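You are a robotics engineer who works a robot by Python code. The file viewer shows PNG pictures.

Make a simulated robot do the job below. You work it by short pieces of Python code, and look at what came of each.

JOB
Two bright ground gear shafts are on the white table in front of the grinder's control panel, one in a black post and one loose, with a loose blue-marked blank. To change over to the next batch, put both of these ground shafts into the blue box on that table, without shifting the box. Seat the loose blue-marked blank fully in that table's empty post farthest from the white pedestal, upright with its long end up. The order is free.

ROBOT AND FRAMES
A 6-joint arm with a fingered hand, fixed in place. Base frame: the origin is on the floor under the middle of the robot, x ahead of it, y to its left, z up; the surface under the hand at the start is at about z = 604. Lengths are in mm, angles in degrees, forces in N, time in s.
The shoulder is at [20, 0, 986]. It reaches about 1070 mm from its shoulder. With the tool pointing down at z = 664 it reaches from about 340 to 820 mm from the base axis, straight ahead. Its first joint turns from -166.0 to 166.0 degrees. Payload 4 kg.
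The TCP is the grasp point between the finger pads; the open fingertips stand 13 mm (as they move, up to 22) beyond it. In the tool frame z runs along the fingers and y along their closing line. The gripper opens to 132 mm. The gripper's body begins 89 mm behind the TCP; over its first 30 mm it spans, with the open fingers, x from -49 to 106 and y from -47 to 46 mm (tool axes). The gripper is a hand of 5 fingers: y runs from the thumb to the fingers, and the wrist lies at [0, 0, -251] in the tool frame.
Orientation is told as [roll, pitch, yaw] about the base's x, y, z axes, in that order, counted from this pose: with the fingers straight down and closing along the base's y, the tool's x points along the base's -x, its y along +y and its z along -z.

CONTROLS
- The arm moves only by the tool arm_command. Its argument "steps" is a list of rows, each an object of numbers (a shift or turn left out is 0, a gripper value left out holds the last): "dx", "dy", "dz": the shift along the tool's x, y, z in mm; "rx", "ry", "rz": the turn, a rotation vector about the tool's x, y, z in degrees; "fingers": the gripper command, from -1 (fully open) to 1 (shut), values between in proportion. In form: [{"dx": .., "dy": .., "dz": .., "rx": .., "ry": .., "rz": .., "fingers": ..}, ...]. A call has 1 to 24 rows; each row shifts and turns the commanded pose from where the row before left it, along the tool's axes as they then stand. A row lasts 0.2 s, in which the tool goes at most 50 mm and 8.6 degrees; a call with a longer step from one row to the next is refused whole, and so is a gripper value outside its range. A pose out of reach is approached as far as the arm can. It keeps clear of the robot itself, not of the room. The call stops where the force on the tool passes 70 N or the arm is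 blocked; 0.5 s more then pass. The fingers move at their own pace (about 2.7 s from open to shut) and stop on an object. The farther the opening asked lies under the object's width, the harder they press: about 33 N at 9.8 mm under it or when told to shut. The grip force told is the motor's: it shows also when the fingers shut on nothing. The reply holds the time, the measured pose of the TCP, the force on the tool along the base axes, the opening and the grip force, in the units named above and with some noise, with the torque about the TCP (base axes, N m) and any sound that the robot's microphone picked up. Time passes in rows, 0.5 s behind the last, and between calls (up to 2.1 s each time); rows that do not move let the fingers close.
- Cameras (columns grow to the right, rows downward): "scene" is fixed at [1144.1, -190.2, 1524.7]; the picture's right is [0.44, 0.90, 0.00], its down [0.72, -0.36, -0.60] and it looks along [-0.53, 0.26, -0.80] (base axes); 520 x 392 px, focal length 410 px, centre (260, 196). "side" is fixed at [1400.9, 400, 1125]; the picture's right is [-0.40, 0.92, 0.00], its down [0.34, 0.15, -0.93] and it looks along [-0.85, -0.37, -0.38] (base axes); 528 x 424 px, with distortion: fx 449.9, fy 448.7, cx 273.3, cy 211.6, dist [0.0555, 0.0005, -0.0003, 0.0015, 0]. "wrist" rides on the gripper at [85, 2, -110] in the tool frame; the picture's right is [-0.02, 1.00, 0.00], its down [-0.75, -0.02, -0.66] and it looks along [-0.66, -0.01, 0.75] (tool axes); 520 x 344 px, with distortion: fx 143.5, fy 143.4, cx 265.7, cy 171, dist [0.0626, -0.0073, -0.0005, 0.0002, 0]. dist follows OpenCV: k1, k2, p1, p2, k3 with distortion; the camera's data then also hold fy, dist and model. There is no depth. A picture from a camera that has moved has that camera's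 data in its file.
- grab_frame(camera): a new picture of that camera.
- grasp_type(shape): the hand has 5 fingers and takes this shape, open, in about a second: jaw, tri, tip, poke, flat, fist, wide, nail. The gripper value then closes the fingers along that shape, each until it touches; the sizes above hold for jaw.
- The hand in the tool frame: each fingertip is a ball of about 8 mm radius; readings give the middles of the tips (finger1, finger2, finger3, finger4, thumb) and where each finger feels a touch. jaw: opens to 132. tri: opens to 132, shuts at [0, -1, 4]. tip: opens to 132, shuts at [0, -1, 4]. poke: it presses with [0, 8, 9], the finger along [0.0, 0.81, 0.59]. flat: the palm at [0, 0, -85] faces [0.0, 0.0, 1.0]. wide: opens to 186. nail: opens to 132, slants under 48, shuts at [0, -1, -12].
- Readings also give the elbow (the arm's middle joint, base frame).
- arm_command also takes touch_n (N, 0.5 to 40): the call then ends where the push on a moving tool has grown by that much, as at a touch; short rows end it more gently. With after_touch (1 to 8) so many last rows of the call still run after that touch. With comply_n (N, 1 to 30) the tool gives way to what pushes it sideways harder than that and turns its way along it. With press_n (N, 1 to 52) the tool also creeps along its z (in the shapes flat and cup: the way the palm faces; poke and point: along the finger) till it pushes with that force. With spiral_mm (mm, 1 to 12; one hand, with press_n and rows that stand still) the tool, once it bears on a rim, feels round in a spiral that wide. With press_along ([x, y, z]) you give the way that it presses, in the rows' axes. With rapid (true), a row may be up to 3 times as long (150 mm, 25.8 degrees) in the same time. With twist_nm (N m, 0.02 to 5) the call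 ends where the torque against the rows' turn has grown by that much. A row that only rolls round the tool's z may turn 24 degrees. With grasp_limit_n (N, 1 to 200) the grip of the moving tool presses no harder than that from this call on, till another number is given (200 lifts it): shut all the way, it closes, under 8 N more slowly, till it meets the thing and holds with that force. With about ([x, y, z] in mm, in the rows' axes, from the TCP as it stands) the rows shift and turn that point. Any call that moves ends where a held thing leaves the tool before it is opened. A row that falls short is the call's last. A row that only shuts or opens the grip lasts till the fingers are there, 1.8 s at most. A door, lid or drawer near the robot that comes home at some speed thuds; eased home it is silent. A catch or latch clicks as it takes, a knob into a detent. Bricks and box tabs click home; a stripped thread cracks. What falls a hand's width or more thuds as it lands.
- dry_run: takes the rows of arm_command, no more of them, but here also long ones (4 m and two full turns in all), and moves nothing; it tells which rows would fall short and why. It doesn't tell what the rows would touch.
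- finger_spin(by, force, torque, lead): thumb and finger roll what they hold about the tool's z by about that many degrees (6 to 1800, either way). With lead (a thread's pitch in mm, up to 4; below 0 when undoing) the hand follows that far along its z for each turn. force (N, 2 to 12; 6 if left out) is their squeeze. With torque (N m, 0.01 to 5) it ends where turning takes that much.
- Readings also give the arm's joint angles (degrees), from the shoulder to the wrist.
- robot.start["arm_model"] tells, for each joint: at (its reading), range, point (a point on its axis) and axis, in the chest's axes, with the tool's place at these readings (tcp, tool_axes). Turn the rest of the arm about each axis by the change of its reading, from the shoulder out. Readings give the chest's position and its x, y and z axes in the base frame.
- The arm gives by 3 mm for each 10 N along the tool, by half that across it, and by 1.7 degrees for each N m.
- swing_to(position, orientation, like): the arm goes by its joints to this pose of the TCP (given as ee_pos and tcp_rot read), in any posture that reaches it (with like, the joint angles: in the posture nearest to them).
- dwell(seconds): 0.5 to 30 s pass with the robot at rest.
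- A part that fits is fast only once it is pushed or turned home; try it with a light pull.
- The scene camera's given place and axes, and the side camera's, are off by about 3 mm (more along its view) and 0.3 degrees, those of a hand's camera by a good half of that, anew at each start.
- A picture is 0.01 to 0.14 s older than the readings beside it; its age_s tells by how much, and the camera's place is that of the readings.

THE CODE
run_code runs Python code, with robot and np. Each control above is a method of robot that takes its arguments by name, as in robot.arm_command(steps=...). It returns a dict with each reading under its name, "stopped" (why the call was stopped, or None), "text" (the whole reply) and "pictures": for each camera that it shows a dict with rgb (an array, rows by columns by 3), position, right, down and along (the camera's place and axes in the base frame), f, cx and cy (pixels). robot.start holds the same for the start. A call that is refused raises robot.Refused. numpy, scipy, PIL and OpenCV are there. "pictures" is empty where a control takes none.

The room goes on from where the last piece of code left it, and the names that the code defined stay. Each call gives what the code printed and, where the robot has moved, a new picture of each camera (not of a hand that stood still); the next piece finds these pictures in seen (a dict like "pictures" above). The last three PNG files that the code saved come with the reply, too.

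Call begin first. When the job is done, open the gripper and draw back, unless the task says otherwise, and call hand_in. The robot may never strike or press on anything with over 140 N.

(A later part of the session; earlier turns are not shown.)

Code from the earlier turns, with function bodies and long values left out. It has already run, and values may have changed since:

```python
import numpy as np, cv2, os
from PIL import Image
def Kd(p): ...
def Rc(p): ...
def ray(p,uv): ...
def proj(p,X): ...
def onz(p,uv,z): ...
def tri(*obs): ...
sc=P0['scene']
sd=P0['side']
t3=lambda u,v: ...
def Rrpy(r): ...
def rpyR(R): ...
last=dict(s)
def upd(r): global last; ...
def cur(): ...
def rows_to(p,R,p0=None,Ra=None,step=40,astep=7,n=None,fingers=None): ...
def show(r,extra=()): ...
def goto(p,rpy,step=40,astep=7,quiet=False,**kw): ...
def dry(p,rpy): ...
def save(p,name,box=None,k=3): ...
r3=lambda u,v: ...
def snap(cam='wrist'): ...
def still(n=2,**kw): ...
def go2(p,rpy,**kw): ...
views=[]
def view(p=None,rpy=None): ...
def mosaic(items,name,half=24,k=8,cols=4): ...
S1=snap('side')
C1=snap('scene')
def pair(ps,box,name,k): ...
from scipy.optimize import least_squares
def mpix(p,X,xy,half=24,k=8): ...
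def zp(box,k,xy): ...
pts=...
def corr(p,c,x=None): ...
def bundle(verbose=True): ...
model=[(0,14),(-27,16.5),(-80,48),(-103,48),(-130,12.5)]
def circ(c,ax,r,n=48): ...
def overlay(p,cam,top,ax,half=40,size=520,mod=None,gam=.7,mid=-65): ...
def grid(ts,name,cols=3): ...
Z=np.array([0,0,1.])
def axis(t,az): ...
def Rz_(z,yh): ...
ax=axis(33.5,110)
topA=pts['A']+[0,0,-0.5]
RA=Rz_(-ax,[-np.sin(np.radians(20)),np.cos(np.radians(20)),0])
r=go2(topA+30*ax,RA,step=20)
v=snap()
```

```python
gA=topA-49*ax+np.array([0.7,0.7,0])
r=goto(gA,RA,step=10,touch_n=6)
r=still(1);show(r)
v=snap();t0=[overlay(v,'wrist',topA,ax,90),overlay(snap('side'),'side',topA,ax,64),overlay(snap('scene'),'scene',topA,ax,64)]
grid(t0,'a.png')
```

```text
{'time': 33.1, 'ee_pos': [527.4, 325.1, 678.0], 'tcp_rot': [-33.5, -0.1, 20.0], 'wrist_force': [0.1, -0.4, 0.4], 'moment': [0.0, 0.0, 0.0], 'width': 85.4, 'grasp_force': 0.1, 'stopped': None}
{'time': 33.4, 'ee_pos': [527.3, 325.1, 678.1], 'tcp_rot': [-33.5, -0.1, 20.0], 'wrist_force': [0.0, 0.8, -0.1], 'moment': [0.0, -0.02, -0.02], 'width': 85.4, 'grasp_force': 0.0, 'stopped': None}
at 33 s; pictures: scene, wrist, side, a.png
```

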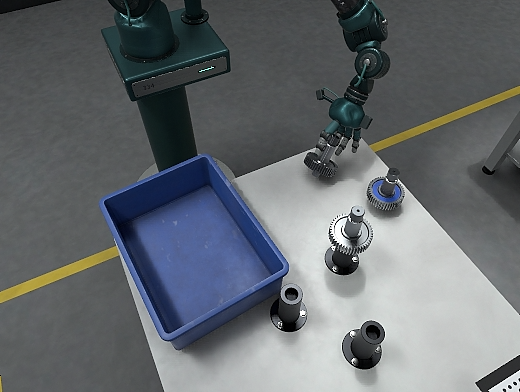

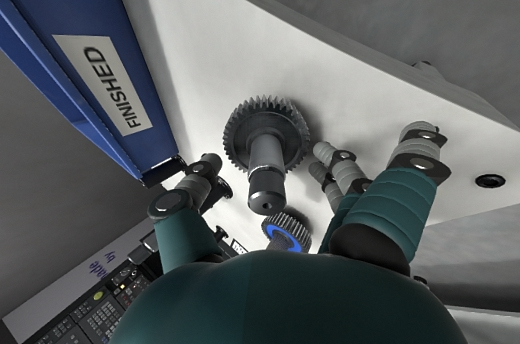

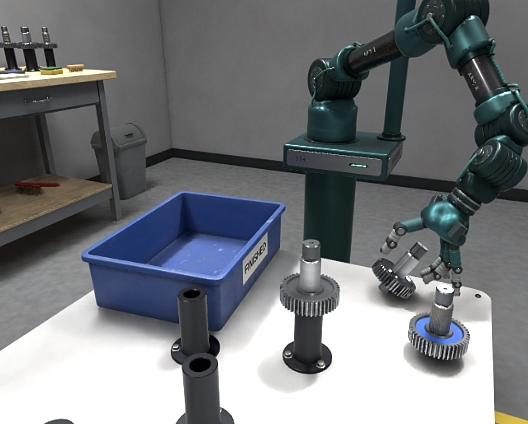

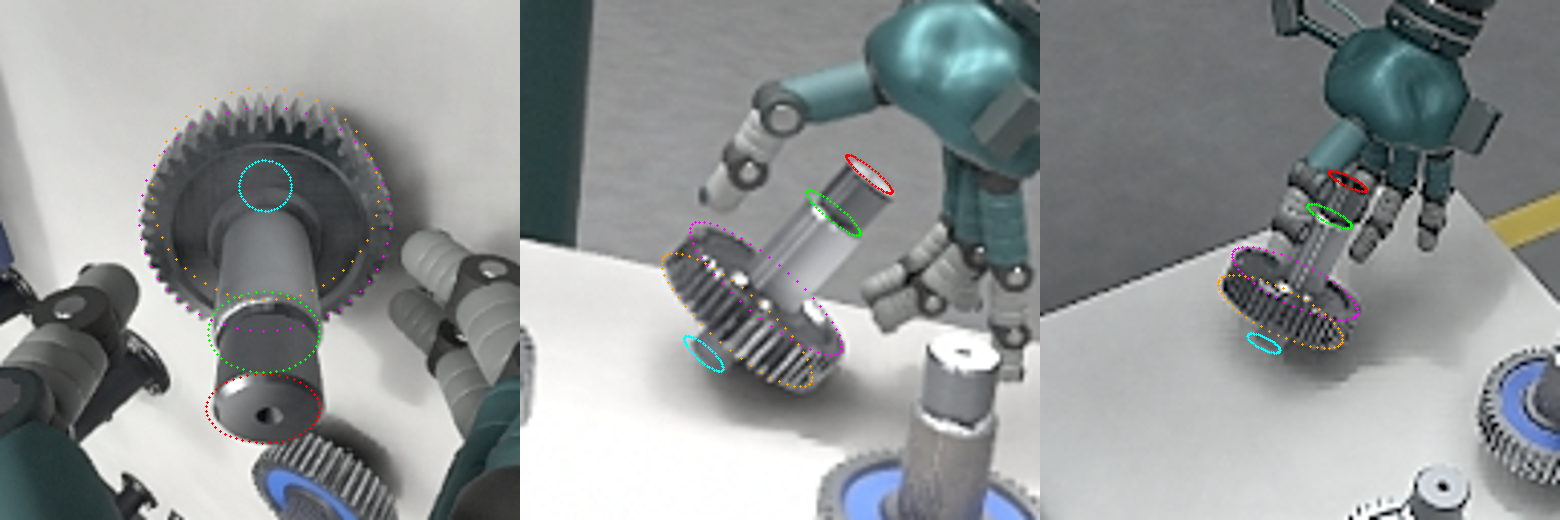

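```python
r=upd(robot.arm_command(steps=[{'dx':-1.3,'dy':0.8},{'fingers':0.25},{},{'fingers':0.45},{},{'fingers':1},{},{}]));print(r['text'])
p,R=cur()
r=goto(p+[0,0,25],R,step=6);r=still(3);print(r['text'])
p,R=cur();tt=p-49*R[:,2]
grid([overlay(snap(),'wrist',tt,-R[:,2],90),overlay(snap('side'),'side',tt,-R[:,2],64),overlay(snap('scene'),'scene',tt,-R[:,2],64)],'a.png')
```

```text
time: 37.5
ee_pos: [528.9, 324.2, 677.9]
tcp_rot: [-33.5, 0.0, 19.9]
wrist_force: [1.1, -2.4, -0.1]
mean force: [0.21, -0.41, 0.09]
moment: [0.06, 0.05, 0.02]
width: 26.2
grasp_force: 33.1
shape: tri
fingertips: [[34.9, 87.2, -0.6], [12.3, 18.9, 3.9], [-11.8, 17.9, 4.5], [-34.8, 89.1, -0.8], [0.1, -23.2, 1.4]]
touch: [-, [8.7, 15.7, 4.3], [-9.1, 13.4, 5.2], -, [-0.4, -15.8, 1.8]]
joint angles: [-49.5, 64.3, 0.0, 82.5, 41.1, 43.2, -86.6]
elbow: [297.3, 325.0, 1147.8]
joints allow a turn about the tool's z of: [260.0, -80.0]
chest position: [-0.9, 0.0, 986.0]
chest axes: [[1.0, 0.0, 0.0], [0.0, 1.0, 0.0], [0.0, 0.0, 1.0]]
{'time': 39.1, 'ee_pos': [528.1, 324.4, 702.7], 'tcp_rot': [-33.3, 0.2, 20.0], 'wrist_force': [-0.3, -0.6, -16.1], 'moment': [0.3, 0.08, 0.0], 'width': 25.3, 'grasp_force': 33.5, 'stopped': None}
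time: 39.8
ee_pos: [527.7, 324.1, 702.5]
tcp_rot: [-33.6, 0.1, 20.0]
wrist_force: [-0.2, 0.1, -16.0]
mean force: [0.14, 0.02, -16.23]
moment: [0.29, 0.07, 0.0]
width: 25.3
grasp_force: 32.8
shape: tri
fingertips: [[34.8, 78.0, 4.0], [12.3, 20.5, 4.9], [-13.1, 18.8, 4.9], [-35.7, 77.9, 4.6], [-0.6, -21.2, 1.5]]
touch: [-, [8.9, 17.0, 5.1], [-9.1, 16.5, 5.0], -, [-0.4, -14.3, 1.0]]
joint angles: [-49.7, 61.9, 0.0, 83.3, 42.3, 44.6, -88.2]
elbow: [294.2, 321.6, 1164.6]
joints allow a turn about the tool's z of: [260.0, -80.0]
chest position: [-0.7, 0.1, 986.0]
chest axes: [[1.0, 0.0, -0.0002], [0.0, 1.0, -0.0001], [0.0002, 0.0001, 1.0]]
at 40 s; pictures: scene, wrist, side, a.png
```

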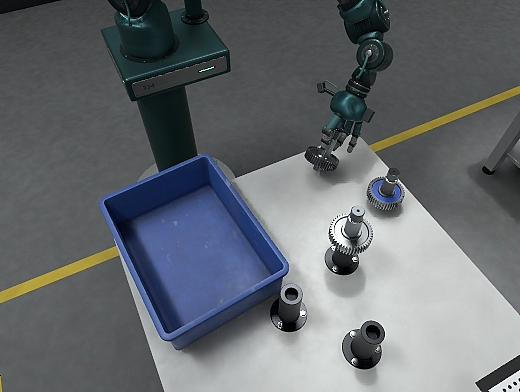

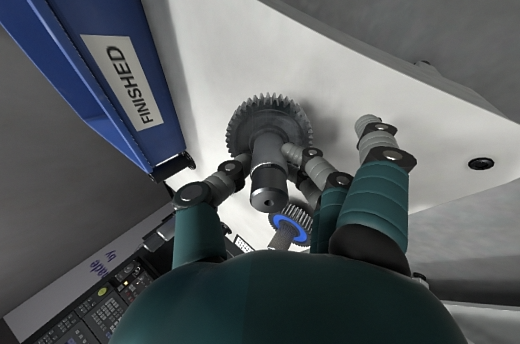

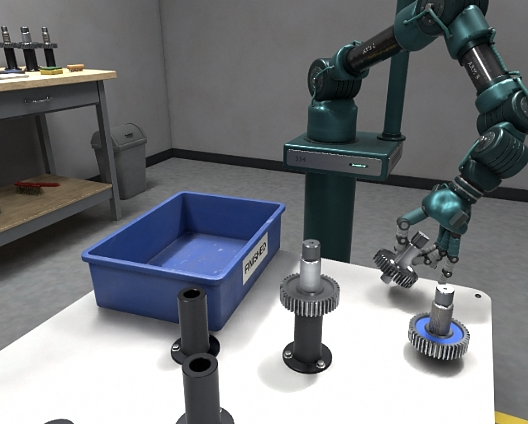

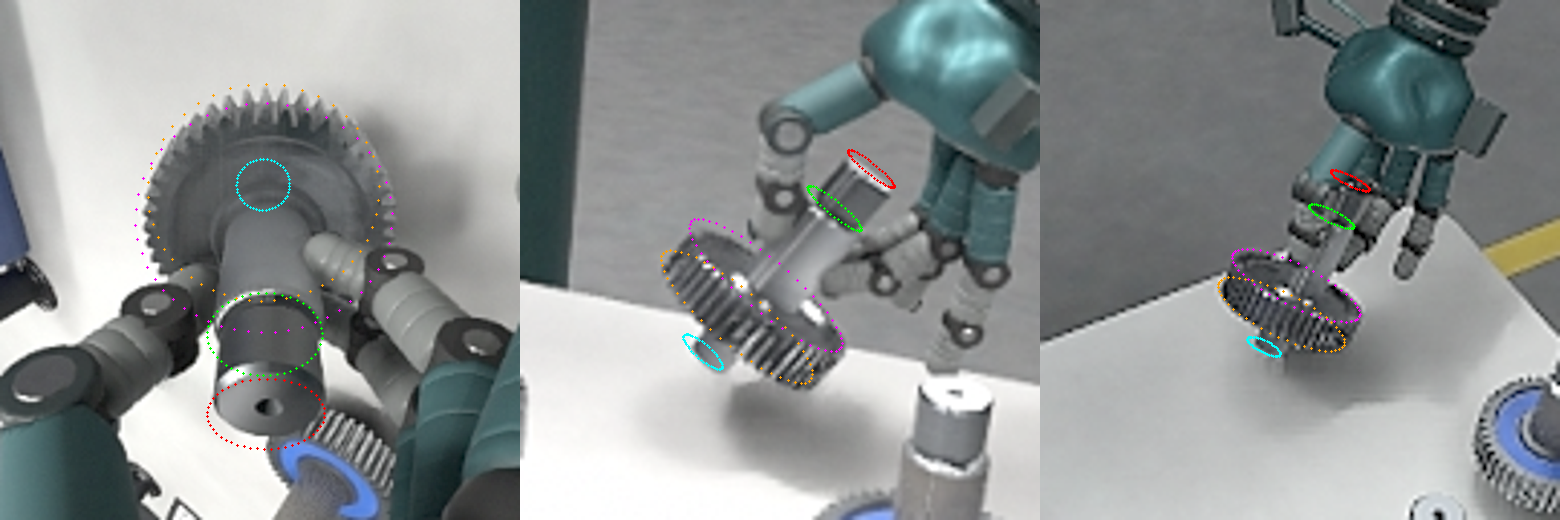

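```python
scc,sdc=corr(sc,'scene'),corr(sd,'side')
for n,a,b in [('in near+y',(849,803),(655,828)),('in near-y',(500,998),(265,765)),('in far-y',(314,607),(547,583)),('in far+y',(618,473),(843,614))]:
    print(n,tri((scc,t3(*a)),(sdc,t3(*b))))
print('floor far+y',onz(scc,t3(628,556),605),'floor far-y',onz(sdc,t3(556,697),605))
def held():
    r=last;return r['width']>20 and r['wrist_force'][2]<-10
r=goto([528,315,770],[0,0,20],step=12,astep=4);assert held()
r=goto([528,290,865],[0,0,15],step=18);assert held()
r=goto([535,-160,865],[0,0,5],step=25);assert held()
r=still(3);print(r['text'])
p,R=cur();tt=p-48*R[:,2]
grid([overlay(snap(),'wrist',tt,-R[:,2],90),overlay(snap('side'),'side',tt,-R[:,2],48),overlay(snap('scene'),'scene',tt,-R[:,2],48)],'a.png')
```

```text
in near+y (array([805.7,  34. , 719.3]), [2.4, 2.4])
in near-y (array([ 828.4, -238.6,  716.4]), [0.6, 0.6])
in far-y (array([ 462.8, -270.8,  717.4]), [1.4, 1.4])
in far+y (array([440.2,   2.8, 722. ]), [1.0, 1.0])
floor far+y [440.19968956  -1.01900617 605.        ] floor far-y [ 463.48652715 -271.46044138  605.        ]
{'time': 42.1, 'ee_pos': [529.8, 314.8, 770.8], 'tcp_rot': [-0.6, 0.0, 20.1], 'wrist_force': [-0.3, -0.2, -16.1], 'moment': [-0.04, -0.05, 0.01], 'width': 24.2, 'grasp_force': 32.8, 'stopped': None}
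{'time': 43.9, 'ee_pos': [526.0, 290.0, 864.4], 'tcp_rot': [0.4, 0.0, 15.2], 'wrist_force': [-0.4, 0.2, -15.9], 'moment': [-0.06, -0.04, 0.02], 'width': 24.1, 'grasp_force': 32.8, 'stopped': None}
{'time': 48.1, 'ee_pos': [534.7, -160.2, 862.1], 'tcp_rot': [0.1, 0.2, 5.0], 'wrist_force': [0.0, 0.5, -16.4], 'moment': [-0.03, -0.01, -0.02], 'width': 24.3, 'grasp_force': 33.0, 'stopped': None}
time: 48.9
ee_pos: [533.1, -160.2, 863.3]
tcp_rot: [0.1, 0.2, 4.9]
wrist_force: [-0.4, 1.1, -16.6]
mean force: [-0.19, -0.37, -16.32]
moment: [0.0, 0.0, -0.01]
width: 24.3
grasp_force: 32.5
shape: tri
fingertips: [[34.8, 78.0, 4.0], [11.9, 21.3, 5.8], [-11.9, 20.5, 6.0], [-35.6, 76.6, 3.6], [-0.6, -21.2, 1.5]]
touch: [-, [8.5, 17.1, 6.7], [-8.8, 15.1, 5.6], -, [0.2, -13.7, 1.9]]
joint angles: [17.3, 31.3, 0.0, 106.8, 0.0, 42.1, -112.3]
elbow: [274.0, -81.9, 1351.7]
joints allow a turn about the tool's z of: [280.0, -60.0]
chest position: [-0.7, 0.0, 986.0]
chest axes: [[1.0, 0.0, -0.0002], [0.0, 1.0, 0.0001], [0.0002, -0.0001, 1.0]]
at 49 s; pictures: scene, wrist, side, a.png
```

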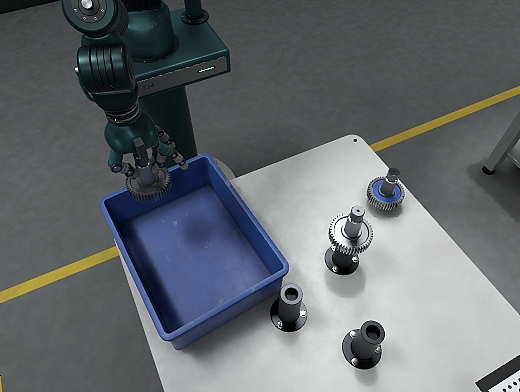

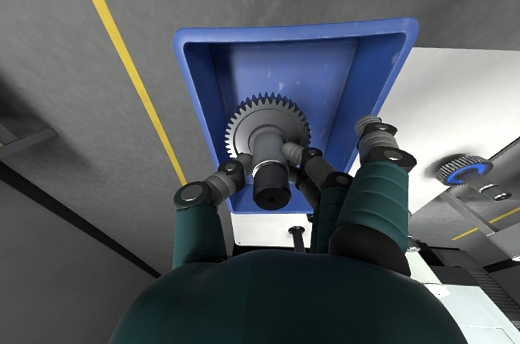

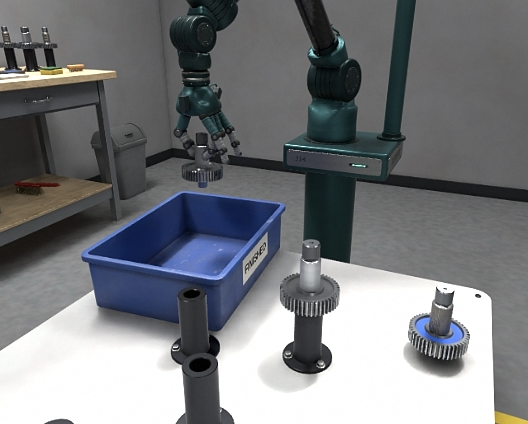

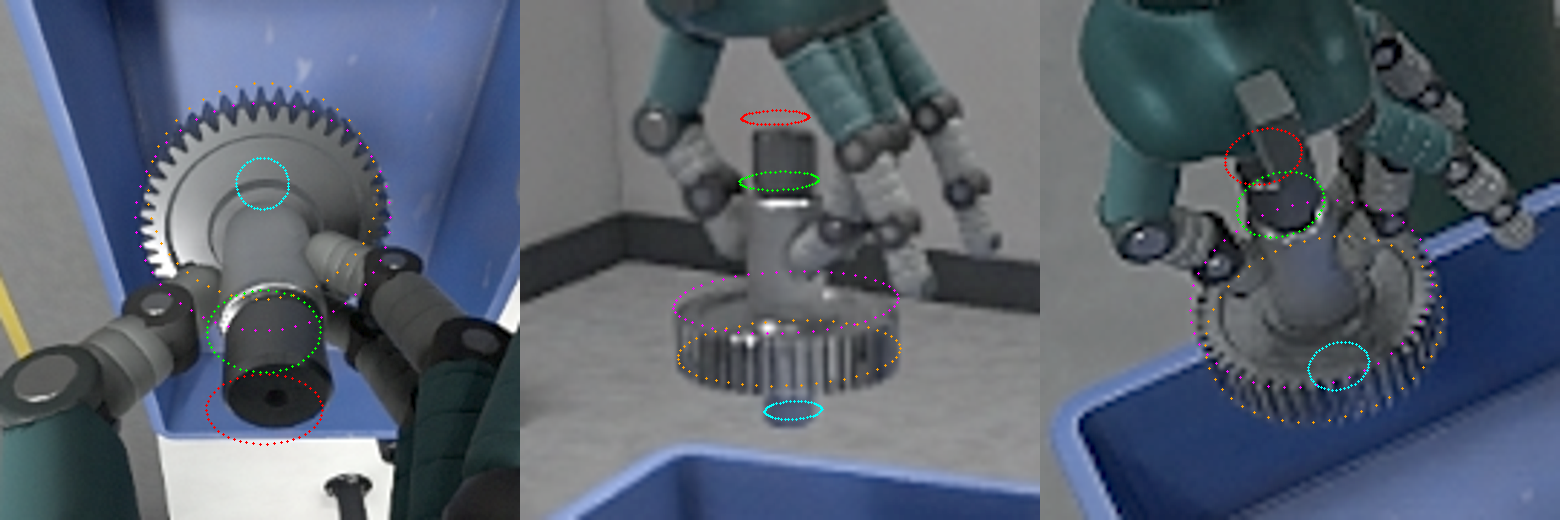

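```python
r=goto([535,-155,720],[1,0,5],step=20);assert held()
r=still(2);show(r)
r=goto([535,-155,680],[1,0,5],step=2,touch_n=8)
print(r['text'])
r=still(3);print(r['text'])
p,R=cur();tt=p-43*R[:,2]
grid([overlay(snap(),'wrist',tt,-R[:,2],90),overlay(snap('side'),'side',tt,-R[:,2],48),overlay(snap('scene'),'scene',tt,-R[:,2],48)],'a.png')
```

```text
{'time': 51.0, 'ee_pos': [535.2, -155.4, 722.3], 'tcp_rot': [0.9, -0.1, 4.9], 'wrist_force': [-0.1, 0.4, -16.0], 'moment': [-0.02, -0.02, -0.01], 'width': 24.3, 'grasp_force': 32.7, 'stopped': None}
{'time': 51.5, 'ee_pos': [535.0, -155.4, 722.0], 'tcp_rot': [0.9, -0.1, 4.9], 'wrist_force': [0.3, 0.4, -15.5], 'moment': [-0.04, 0.01, 0.03], 'width': 24.3, 'grasp_force': 33.0, 'stopped': None}
{'time': 55.7, 'ee_pos': [537.8, -153.1, 692.5], 'tcp_rot': [0.9, -0.1, 4.9], 'wrist_force': [0.0, -0.3, -13.9], 'moment': [-0.02, -0.02, -0.04], 'width': 24.3, 'grasp_force': 32.8, 'stopped': "stopped in row 18: the force on the tool changed by as much as was asked; the commanded pose now lies on the row's line, as far along as the tool got"}
time: 55.7
ee_pos: [537.8, -153.1, 692.5]
tcp_rot: [0.9, -0.1, 4.9]
wrist_force: [0.0, -0.3, -13.9]
moment: [-0.02, -0.02, -0.04]
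width: 24.3
grasp_force: 32.8
shape: tri
fingertips: [[34.8, 78.0, 4.0], [11.9, 21.3, 5.8], [-11.9, 20.5, 6.0], [-35.6, 76.6, 3.6], [-0.6, -21.2, 1.5]]
touch: [-, [9.0, 17.0, 6.4], [-8.8, 15.7, 4.9], -, [0.1, -14.1, 2.4]]
joint angles: [17.1, 48.2, 0.0, 109.2, -0.9, 22.9, -111.6]
elbow: [371.2, -108.8, 1259.3]
joints allow a turn about the tool's z of: [280.0, -60.0]
chest position: [-0.8, 0.0, 986.0]
chest axes: [[1.0, 0.0, -0.0002], [0.0, 1.0, 0.0], [0.0002, 0.0, 1.0]]
stopped in row 18: the force on the tool changed by as much as was asked; the commanded pose now lies on the row's line, as far along as the tool got
time: 56.3
ee_pos: [537.9, -153.1, 692.5]
tcp_rot: [0.9, -0.1, 4.9]
wrist_force: [-0.3, -0.2, -14.7]
mean force: [-0.24, -0.02, -14.0]
moment: [0.01, 0.03, 0.02]
width: 24.3
grasp_force: 32.8
shape: tri
fingertips: [[34.8, 78.0, 4.0], [11.9, 21.3, 5.8], [-11.9, 20.5, 6.0], [-35.6, 76.6, 3.6], [-0.6, -21.2, 1.5]]
touch: [-, [9.0, 16.5, 5.9], [-9.2, 15.1, 5.5], -, [-0.1, -14.2, 1.4]]
joint angles: [17.1, 48.2, 0.0, 109.2, -1.0, 22.9, -111.6]
elbow: [371.2, -108.8, 1259.3]
joints allow a turn about the tool's z of: [280.0, -60.0]
chest position: [-0.8, 0.0, 986.0]
chest axes: [[1.0, 0.0, -0.0002], [0.0, 1.0, 0.0], [0.0002, 0.0, 1.0]]
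at 56 s; pictures: scene, wrist, side, a.png
```

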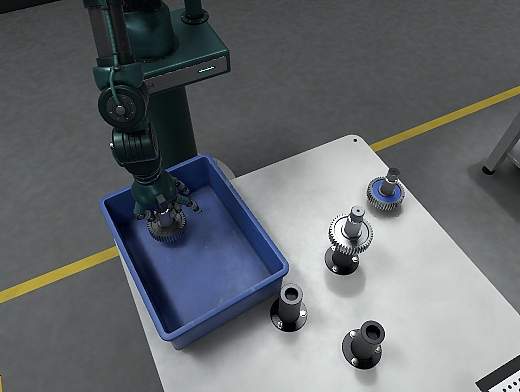

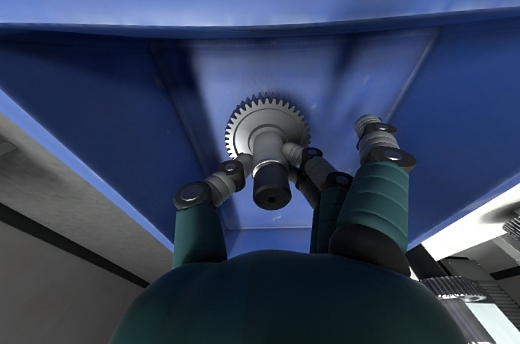

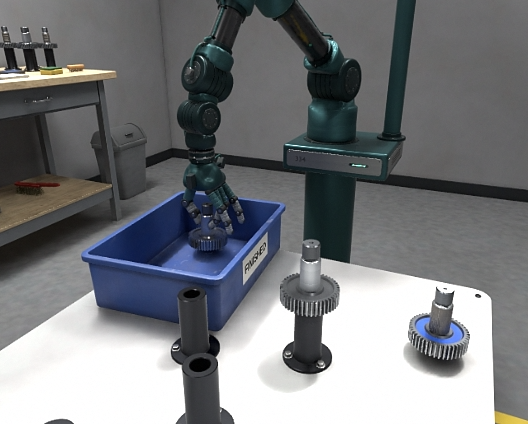

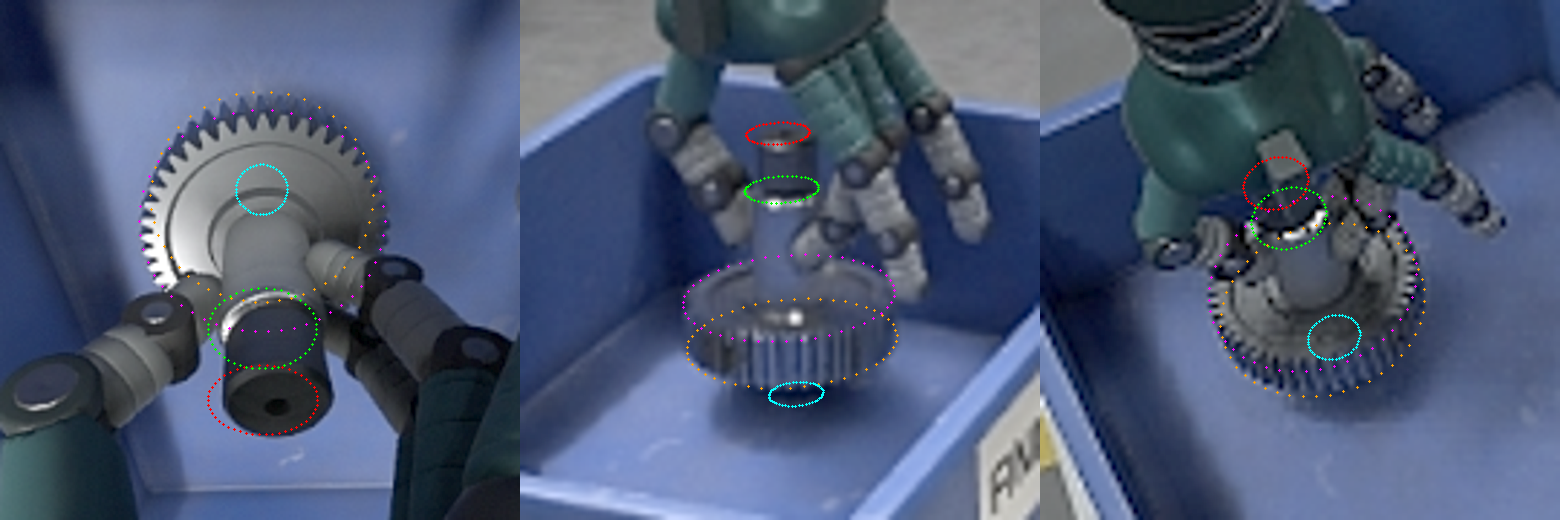

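```python
def wrow(d,R=None,**k):
    R=cur()[1] if R is None else R
    t=R.T@np.array(d,float);return dict(dx=float(t[0]),dy=float(t[1]),dz=float(t[2]),**k)
for i in range(6):
    r=upd(robot.arm_command(steps=[wrow([0,0,-1]),{},{},{}]));print(r['ee_pos'],r.get('mean force'),r['wrist_force'])
    if r['wrist_force'][2]>-3: break
f=lambda w:1-w/66.
r=upd(robot.arm_command(steps=[{'fingers':f(20)},{},{'fingers':f(27)},{},{'fingers':f(34)},{},{},{'fingers':f(45)},{},{'fingers':f(70)},{},{}]));print(r['text'])
```

```text
[537.9, -153.2, 692.5] [-0.17, 0.04, -14.66] [-0.3, 0.1, -15.7]
[537.3, -152.8, 692.4] [0.15, -0.03, -11.29] [1.0, -0.4, -10.1]
[537.0, -152.7, 692.3] [0.76, -0.57, -9.94] [0.1, -0.1, -9.3]
[537.8, -152.5, 692.9] [0.54, -0.34, -7.49] [0.0, -0.1, -7.1]
[538.0, -152.6, 692.9] [0.55, -0.06, -6.67] [0.7, -0.3, -7.6]
[538.2, -152.7, 692.5] [1.01, -0.22, -1.68] [0.7, -0.6, -1.9]
time: 66.5
ee_pos: [537.8, -153.5, 692.8]
tcp_rot: [0.9, -0.1, 4.9]
wrist_force: [0.0, 0.0, 0.1]
mean force: [0.44, -0.07, -2.37]
moment: [-0.02, 0.0, -0.03]
width: 69.4
grasp_force: 0.1
shape: tri
fingertips: [[35.2, 102.0, -12.0], [11.8, 41.9, 6.0], [-12.3, 41.4, 6.3], [-34.7, 102.2, -12.2], [0.3, -44.7, 3.1]]
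joint angles: [17.1, 48.2, 0.0, 109.2, -1.0, 22.9, -111.6]
elbow: [369.8, -105.5, 1260.6]
joints allow a turn about the tool's z of: [280.0, -60.0]
chest position: [-0.9, 0.0, 986.0]
chest axes: [[1.0, 0.0, 0.0], [0.0, 1.0, 0.0], [0.0, 0.0, 1.0]]
at 67 s; pictures: scene, wrist, side
```

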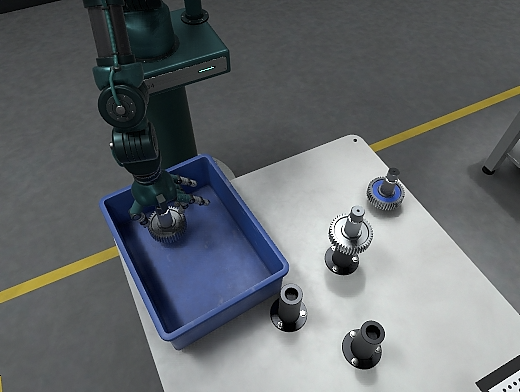

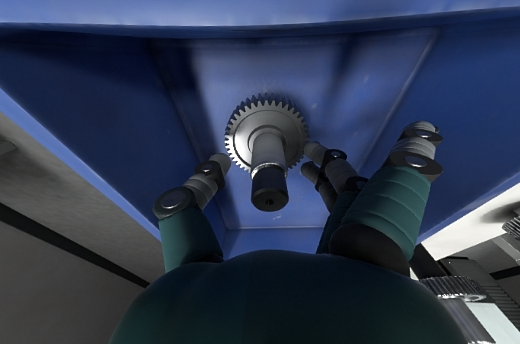

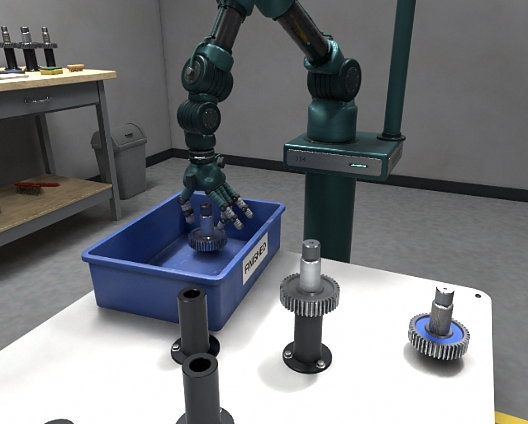

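```python
p,R=cur()
goto(p+[0,0,100],R,step=15);goto([600,-100,880],[0,-8,2])
print(dry([866,20,850],[0,-15,1]))
goto([800,10,860],[0,-15,1])
i0=len(views)
view([866,20,830],[0,-15,1])
view([866,20,775],[0,-15,1])
view([900,15,790],[0,-24,1])
view([820,10,790],[0,-15,1])
goto([800,10,890],[0,-15,1])
view([790,150,890],[0,-15,10])
view([803,205,865],[0,-15,14])
mosaic([(corr(v,'wrist'),pts['P1']) for v in views[i0:]],'a.png',half=32,k=8,cols=3)
mosaic([(corr(v,'wrist'),pts['C']) for v in views[i0:]],'b.png',half=32,k=8,cols=3)
```

```text
{'time': 68.4, 'ee_pos': [537.7, -154.7, 789.5], 'tcp_rot': [0.9, -0.1, 4.9], 'wrist_force': [-0.7, -0.4, -0.3], 'moment': [-0.04, -0.02, -0.01], 'width': 69.4, 'grasp_force': 0.1, 'stopped': None}
{'time': 69.7, 'ee_pos': [599.7, -102.5, 878.4], 'tcp_rot': [0.0, -8.0, 2.0], 'wrist_force': [-0.5, 0.1, 0.1], 'moment': [0.01, 0.02, -0.03], 'width': 69.4, 'grasp_force': 0.0, 'stopped': None}
every row is in reach
fingertips at the last pose, as now bent (base frame): [[827.0, 124.0, 852.0], [855.0, 65.0, 841.0], [878.0, 65.0, 847.0], [895.0, 126.0, 870.0], [868.0, -22.0, 847.0]]
{'time': 71.4, 'ee_pos': [799.2, 14.4, 858.6], 'tcp_rot': [-0.2, -14.9, 1.2], 'wrist_force': [0.1, -0.1, 0.5], 'moment': [0.02, -0.01, -0.01], 'width': 69.5, 'grasp_force': 0.0, 'stopped': None}
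5 [869.5  20.  829.6] [  0.4 -15.    1. ] [[869.5, 20.0, 829.6], [869.5, 20.0, 829.6], [869.5, 20.0, 829.6]]
6 [864.5  21.1 773.2] [ -0.1 -14.8   0.6] [[864.5, 21.1, 773.1], [864.5, 21.1, 773.2], [864.5, 21.1, 773.2]]
7 [900.2  11.5 793.6] [  0.1 -24.2   1. ] [[900.2, 11.5, 793.6], [900.2, 11.5, 793.6], [900.2, 11.5, 793.6]]
8 [820.7  10.1 790.6] [ -0.2  -15.13   1.2 ] [[820.7, 10.1, 790.6], [820.7, 10.1, 790.6], [820.7, 10.1, 790.6]]
{'time': 80.7, 'ee_pos': [798.9, 12.7, 888.7], 'tcp_rot': [0.0, -14.9, 1.0], 'wrist_force': [-0.9, -0.7, 0.3], 'moment': [0.05, -0.05, 0.0], 'width': 69.5, 'grasp_force': 0.1, 'stopped': None}
9 [790.2 150.7 891. ] [ -0.1 -14.8  10.1] [[790.2, 150.7, 891.0], [790.2, 150.7, 891.0], [790.2, 150.6, 891.0]]
10 [801.1 202.6 865.3] [  0.4 -15.1  13.9] [[801.1, 202.7, 865.3], [801.1, 202.6, 865.3], [801.1, 202.6, 865.3]]
at 85 s; pictures: scene, wrist, side, a.png, b.png
```

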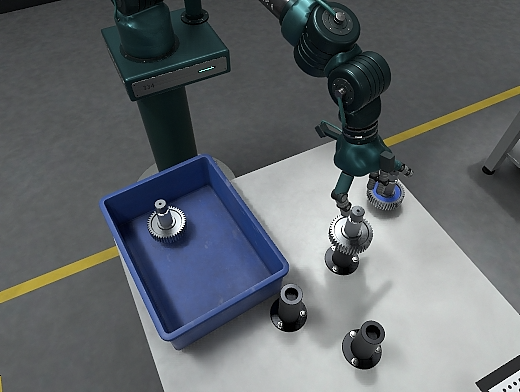

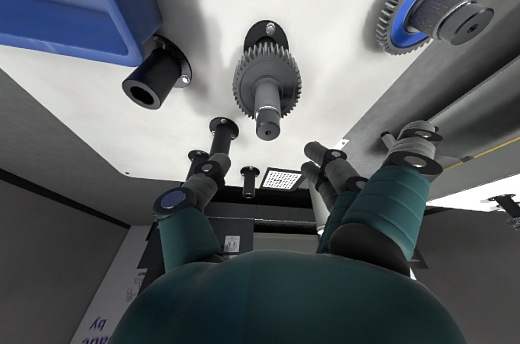

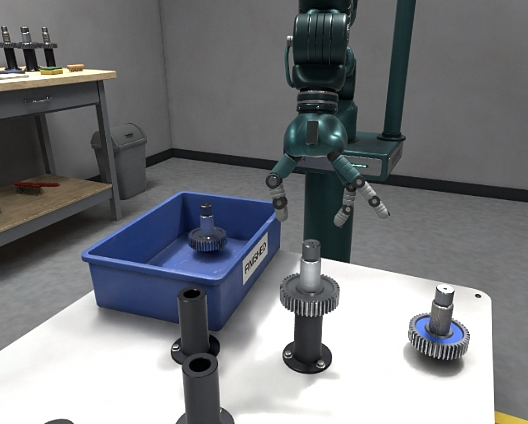

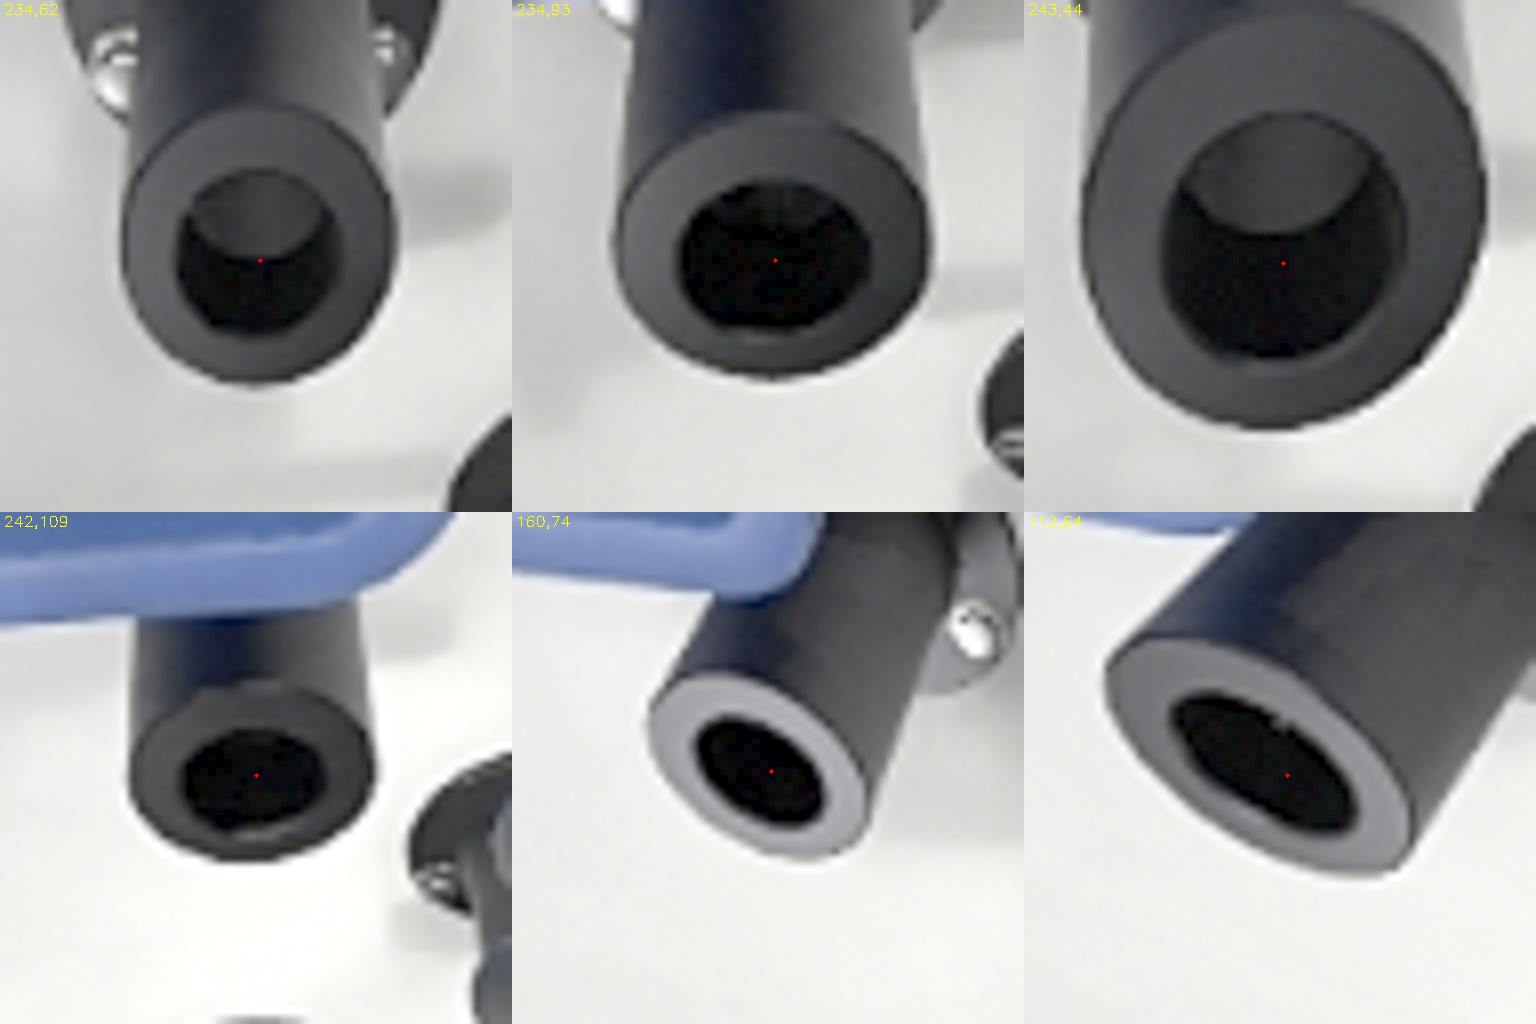

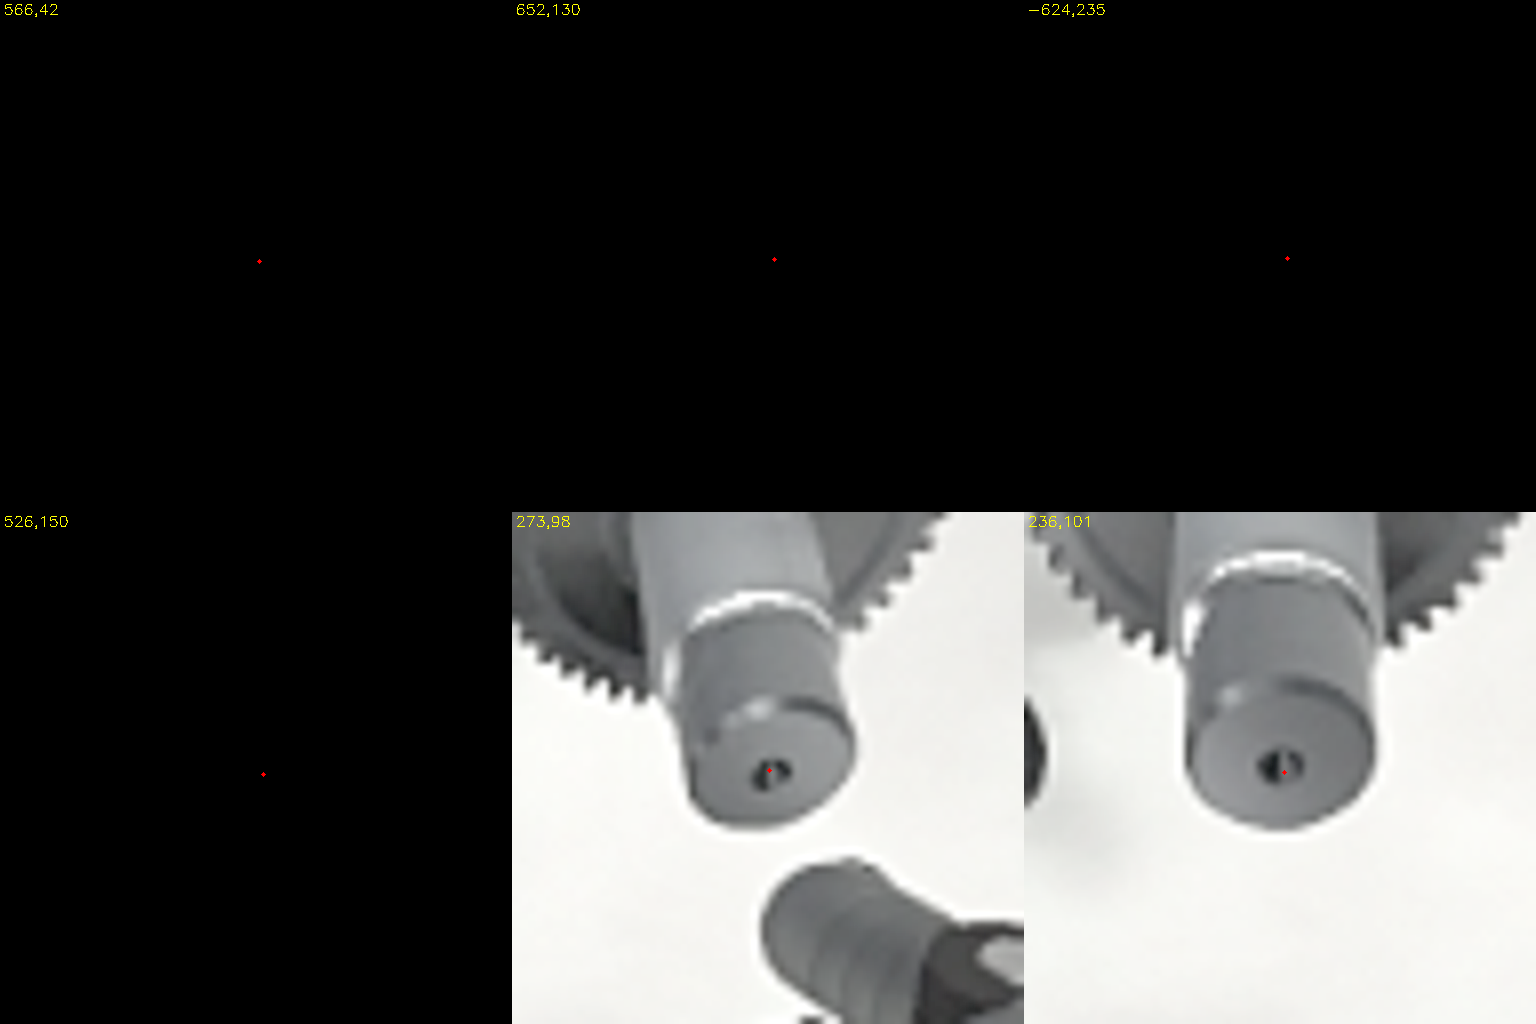

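```python
bb=[((122,398,103,384),(176,343,168,338)),((103,421,110,380),(164,359,178,340)),((58,462,5,431),(137,385,110,364)),((129,377,168,351),(179,328,217,325)),((137,357,160,347),(183,313,203,317)),((81,390,126,366),(145,335,178,323))]
vs=[corr(v,'wrist') for v in views[i0:]]
org=[np.round(proj(v,pts['P1'])).astype(int)-32 for v in vs]
def fres(x):
    res=[]
    for v,o,b in zip(vs,org,bb):
        for r_,q in zip(x[3:5],b):
            w=proj(v,circ(x[:3],Z,r_,180));m=np.array([w[:,0].min(),w[:,0].max(),w[:,1].min(),w[:,1].max()])
            res+=list(m-(np.array(q)/8-.5+o[[0,0,1,1]]))
    return np.array(res)
o=least_squares(fres,[*pts['P1'],23,14]);print(o.x.round(2));print(o.fun.reshape(6,8).round(1))
P1=o.x[:3].copy()
for v,og,b in zip(vs,org,bb):
    q=b[0];print(onz(v,((q[0]+q[1])/16-.5+og[0],(q[2]+q[3])/16-.5+og[1]),P1[2]).round(1))
# box rim outer edge from view 8
for zz in (716,720):
  print([onz(vs[3],(org[3][0]+x/8-.5,org[3][1]+y/8-.5),zz).round(1).tolist() for x,y in [(20,116),(120,107),(250,97),(340,89)]])
print(tri((vs[4],(273+260/8-.5,98+263/8-.5)),(vs[5],(236+257/8-.5,101+254/8-.5)),(sdc,zp((165,230),7,(1024,88)))))
print(onz(vs[5],(236+257/8-.5,101+254/8-.5),820.8),onz(vs[4],(273+260/8-.5,98+263/8-.5),820.8))
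for j,nm in ((5,'a.png'),(6,'b.png')):
    v=vs[j-5];a=np.array(Image.fromarray(v['rgb']).crop((180,0,360,170)).resize((1080,1020),Image.BICUBIC)).copy()
    for w in proj(v,circ(P1+[0,0,2],Z,48,120)): cv2.circle(a,(int((w[0]-180+.5)*6),int((w[1]+.5)*6)),2,(255,0,0),-1)
    Image.fromarray(a).save(nm)
```

```text
[863.64  20.22 720.79  22.78  13.9 ]
[[-0.2 -0.2 -0.8 -0.3 -0.2 -0.1 -0.7 -0.4]
 [-0.1 -0.1  0.3 -0.2  0.1 -0.2 -0.4 -0.5]
 [ 0.3  0.2  0.5  0.7  0.2 -0.4  1.   1.2]
 [ 0.5  0.5  0.1 -0.3  0.2  0.5 -1.  -0.8]
 [-0.4 -0.2 -0.6 -0.4 -0.4  0.2 -0.8 -0.7]
 [-0.2 -0.1  0.2  0.3  0.1 -0.1  0.5  0.6]]
[861.8  20.5 720.8]
[860.8  20.4 720.8]
[859.3  20.  720.8]
[861.8  19.6 720.8]
[862.9  20.  720.8]
[861.2  19.9 720.8]
[[834.2, -19.9, 716.0], [832.3, -3.4, 716.0], [830.4, 17.8, 716.0], [829.0, 32.2, 716.0]]
[[831.0, -19.2, 720.0], [829.2, -3.1, 720.0], [827.4, 17.5, 720.0], [826.0, 31.6, 720.0]]
(array([804.7, 205.3, 820.8]), [1.0, 1.0, 0.1])
[803.69928719 204.6539129  820.8       ] [805.71111001 206.22504998 820.8       ]
at 85 s; pictures: a.png, b.png
```

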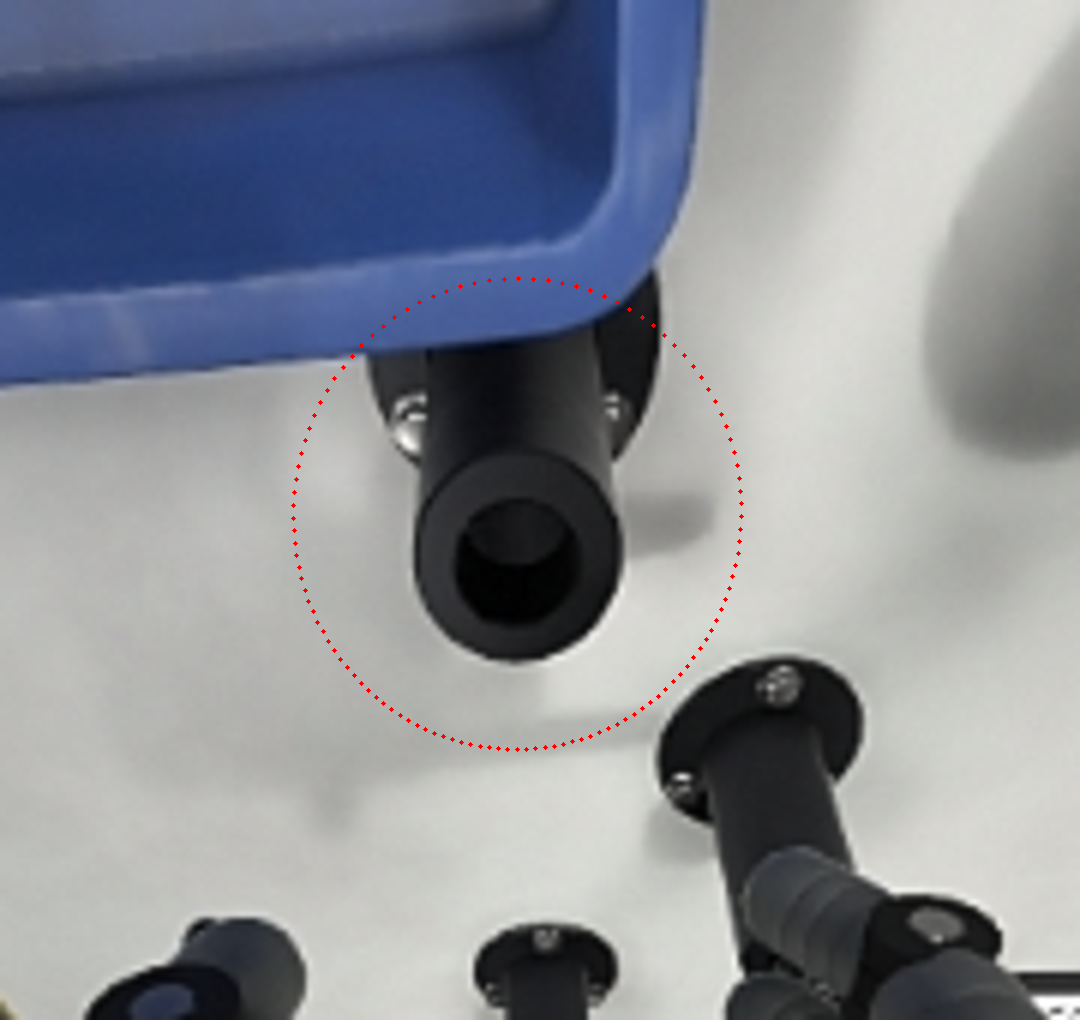

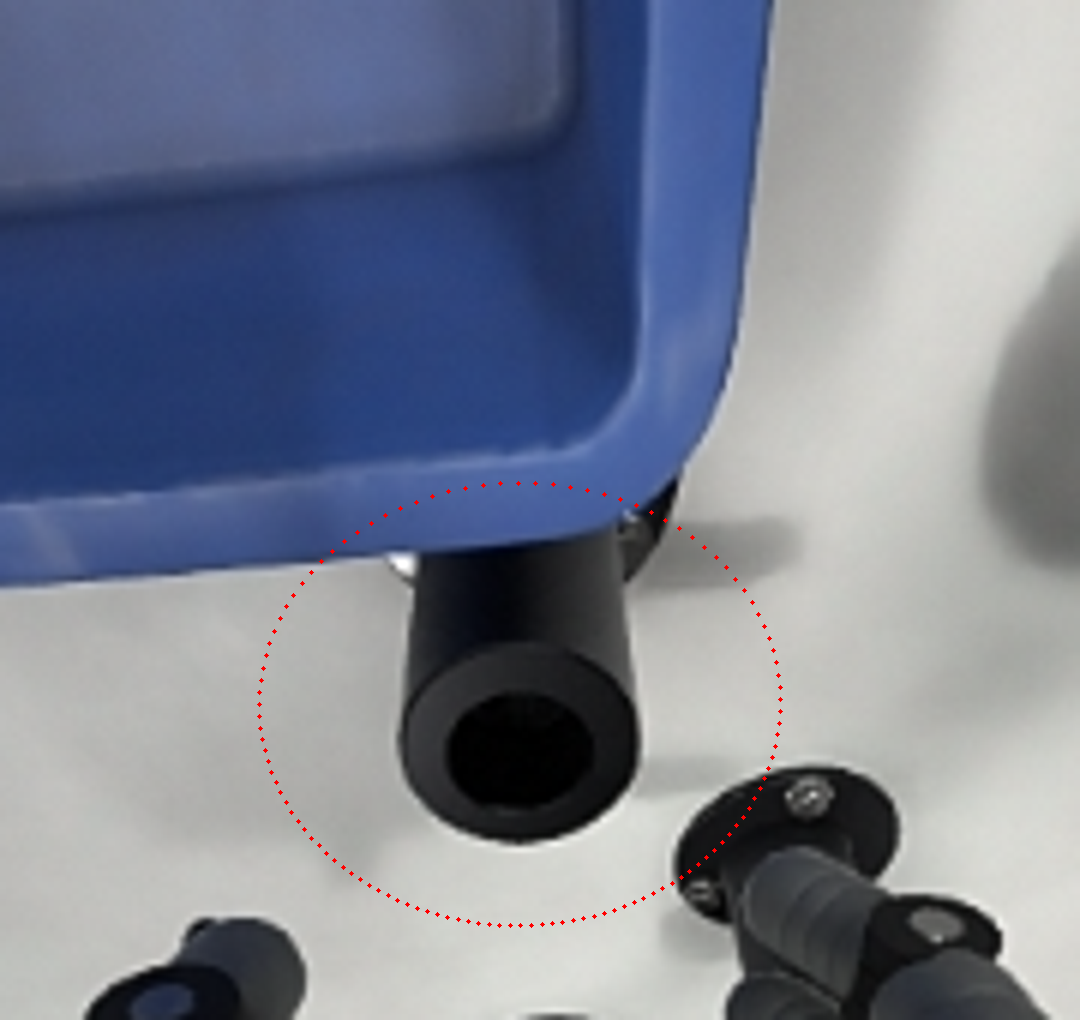

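```python
def edgepts(v,ys):
    out=[];im=v['rgb'].astype(float)
    for y in ys:
        uv=proj(v,[828.5-0.09*y,y,719]);u=int(round(uv[0]));v0=int(round(uv[1]))
        if not(0<u<519 and 14<v0<240): continue
        col=im[v0-14:v0+14,u,0];bl=im[v0-14:v0+14,u,2]-col
        if not(bl[:4].mean()>25 and abs(bl[-3:].mean())<15 and col[-3:].mean()>120): continue
        g=np.diff(col);j=g.argmax()
        if j<2 or j>24: continue
        w=np.clip(g[j-1:j+2],0,None);out.append((u,v0-14+j+.5+(w@[-1,0,1])/w.sum()))
    return out
E=[edgepts(v,np.arange(-70,-8,3)) for v in vs];print([len(e) for e in E])
for zz in (712,716,720,724):
    o_=[]
    for v,e in zip(vs,E):
        if len(e)<4: continue
        X=np.array([onz(v,q,zz) for q in e]);c=np.polyfit(X[:,1]+30,X[:,0],1);o_.append((round(c[1],1),round(c[0],3)))
    print(zz,[(float(a),float(b)) for a,b in o_])
# post centre per view for several heights
for zz in (712,716,720,724):
    o_=[]
    for v,og,b in zip(vs,org,bb):
        def g(x):
            w=proj(v,circ([x[0],x[1],zz],Z,x[2],180));m=np.array([w[:,0].min(),w[:,0].max(),w[:,1].min(),w[:,1].max()])
            return m-(np.array(b[0])/8-.5+og[[0,0,1,1]])
        o_.append(least_squares(g,[864,20,23]).x.round(1).tolist())
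    print(zz,o_)
save(vs[2],'a.png',(150,0,400,140),6)
save(snap('side'),'b.png',(160,255,260,345),12)
```

```text
[21, 21, 21, 21, 21, 21]
712 [(831.8, -0.092), (833.8, -0.09), (830.9, -0.092), (837.9, -0.09), (834.6, -0.094), (832.6, -0.089)]
716 [(830.5, -0.092), (831.8, -0.09), (829.5, -0.092), (834.8, -0.09), (832.6, -0.094), (830.5, -0.089)]
720 [(829.1, -0.092), (829.7, -0.09), (828.1, -0.092), (831.7, -0.09), (830.5, -0.094), (828.5, -0.089)]
724 [(827.7, -0.092), (827.6, -0.09), (826.7, -0.092), (828.6, -0.09), (828.4, -0.094), (826.5, -0.089)]
712 [[869.1, 20.7, 23.8], [870.6, 20.4, 24.4], [868.8, 20.6, 24.1], [872.7, 20.2, 24.2], [870.8, 16.6, 23.6], [869.7, 14.6, 23.5]]
716 [[866.9, 20.6, 23.3], [867.4, 20.3, 23.7], [866.2, 20.3, 23.4], [868.7, 19.9, 23.6], [868.0, 18.4, 23.2], [866.7, 17.3, 23.2]]
720 [[864.8, 20.5, 22.8], [864.2, 20.3, 23.1], [863.6, 20.0, 22.8], [864.7, 19.6, 23.0], [865.2, 20.1, 22.8], [863.8, 20.1, 22.8]]
724 [[862.6, 20.5, 22.4], [861.0, 20.3, 22.4], [861.1, 19.8, 22.1], [860.6, 19.3, 22.4], [862.3, 21.8, 22.5], [860.8, 22.8, 22.4]]
at 85 s; pictures: a.png, b.png
```

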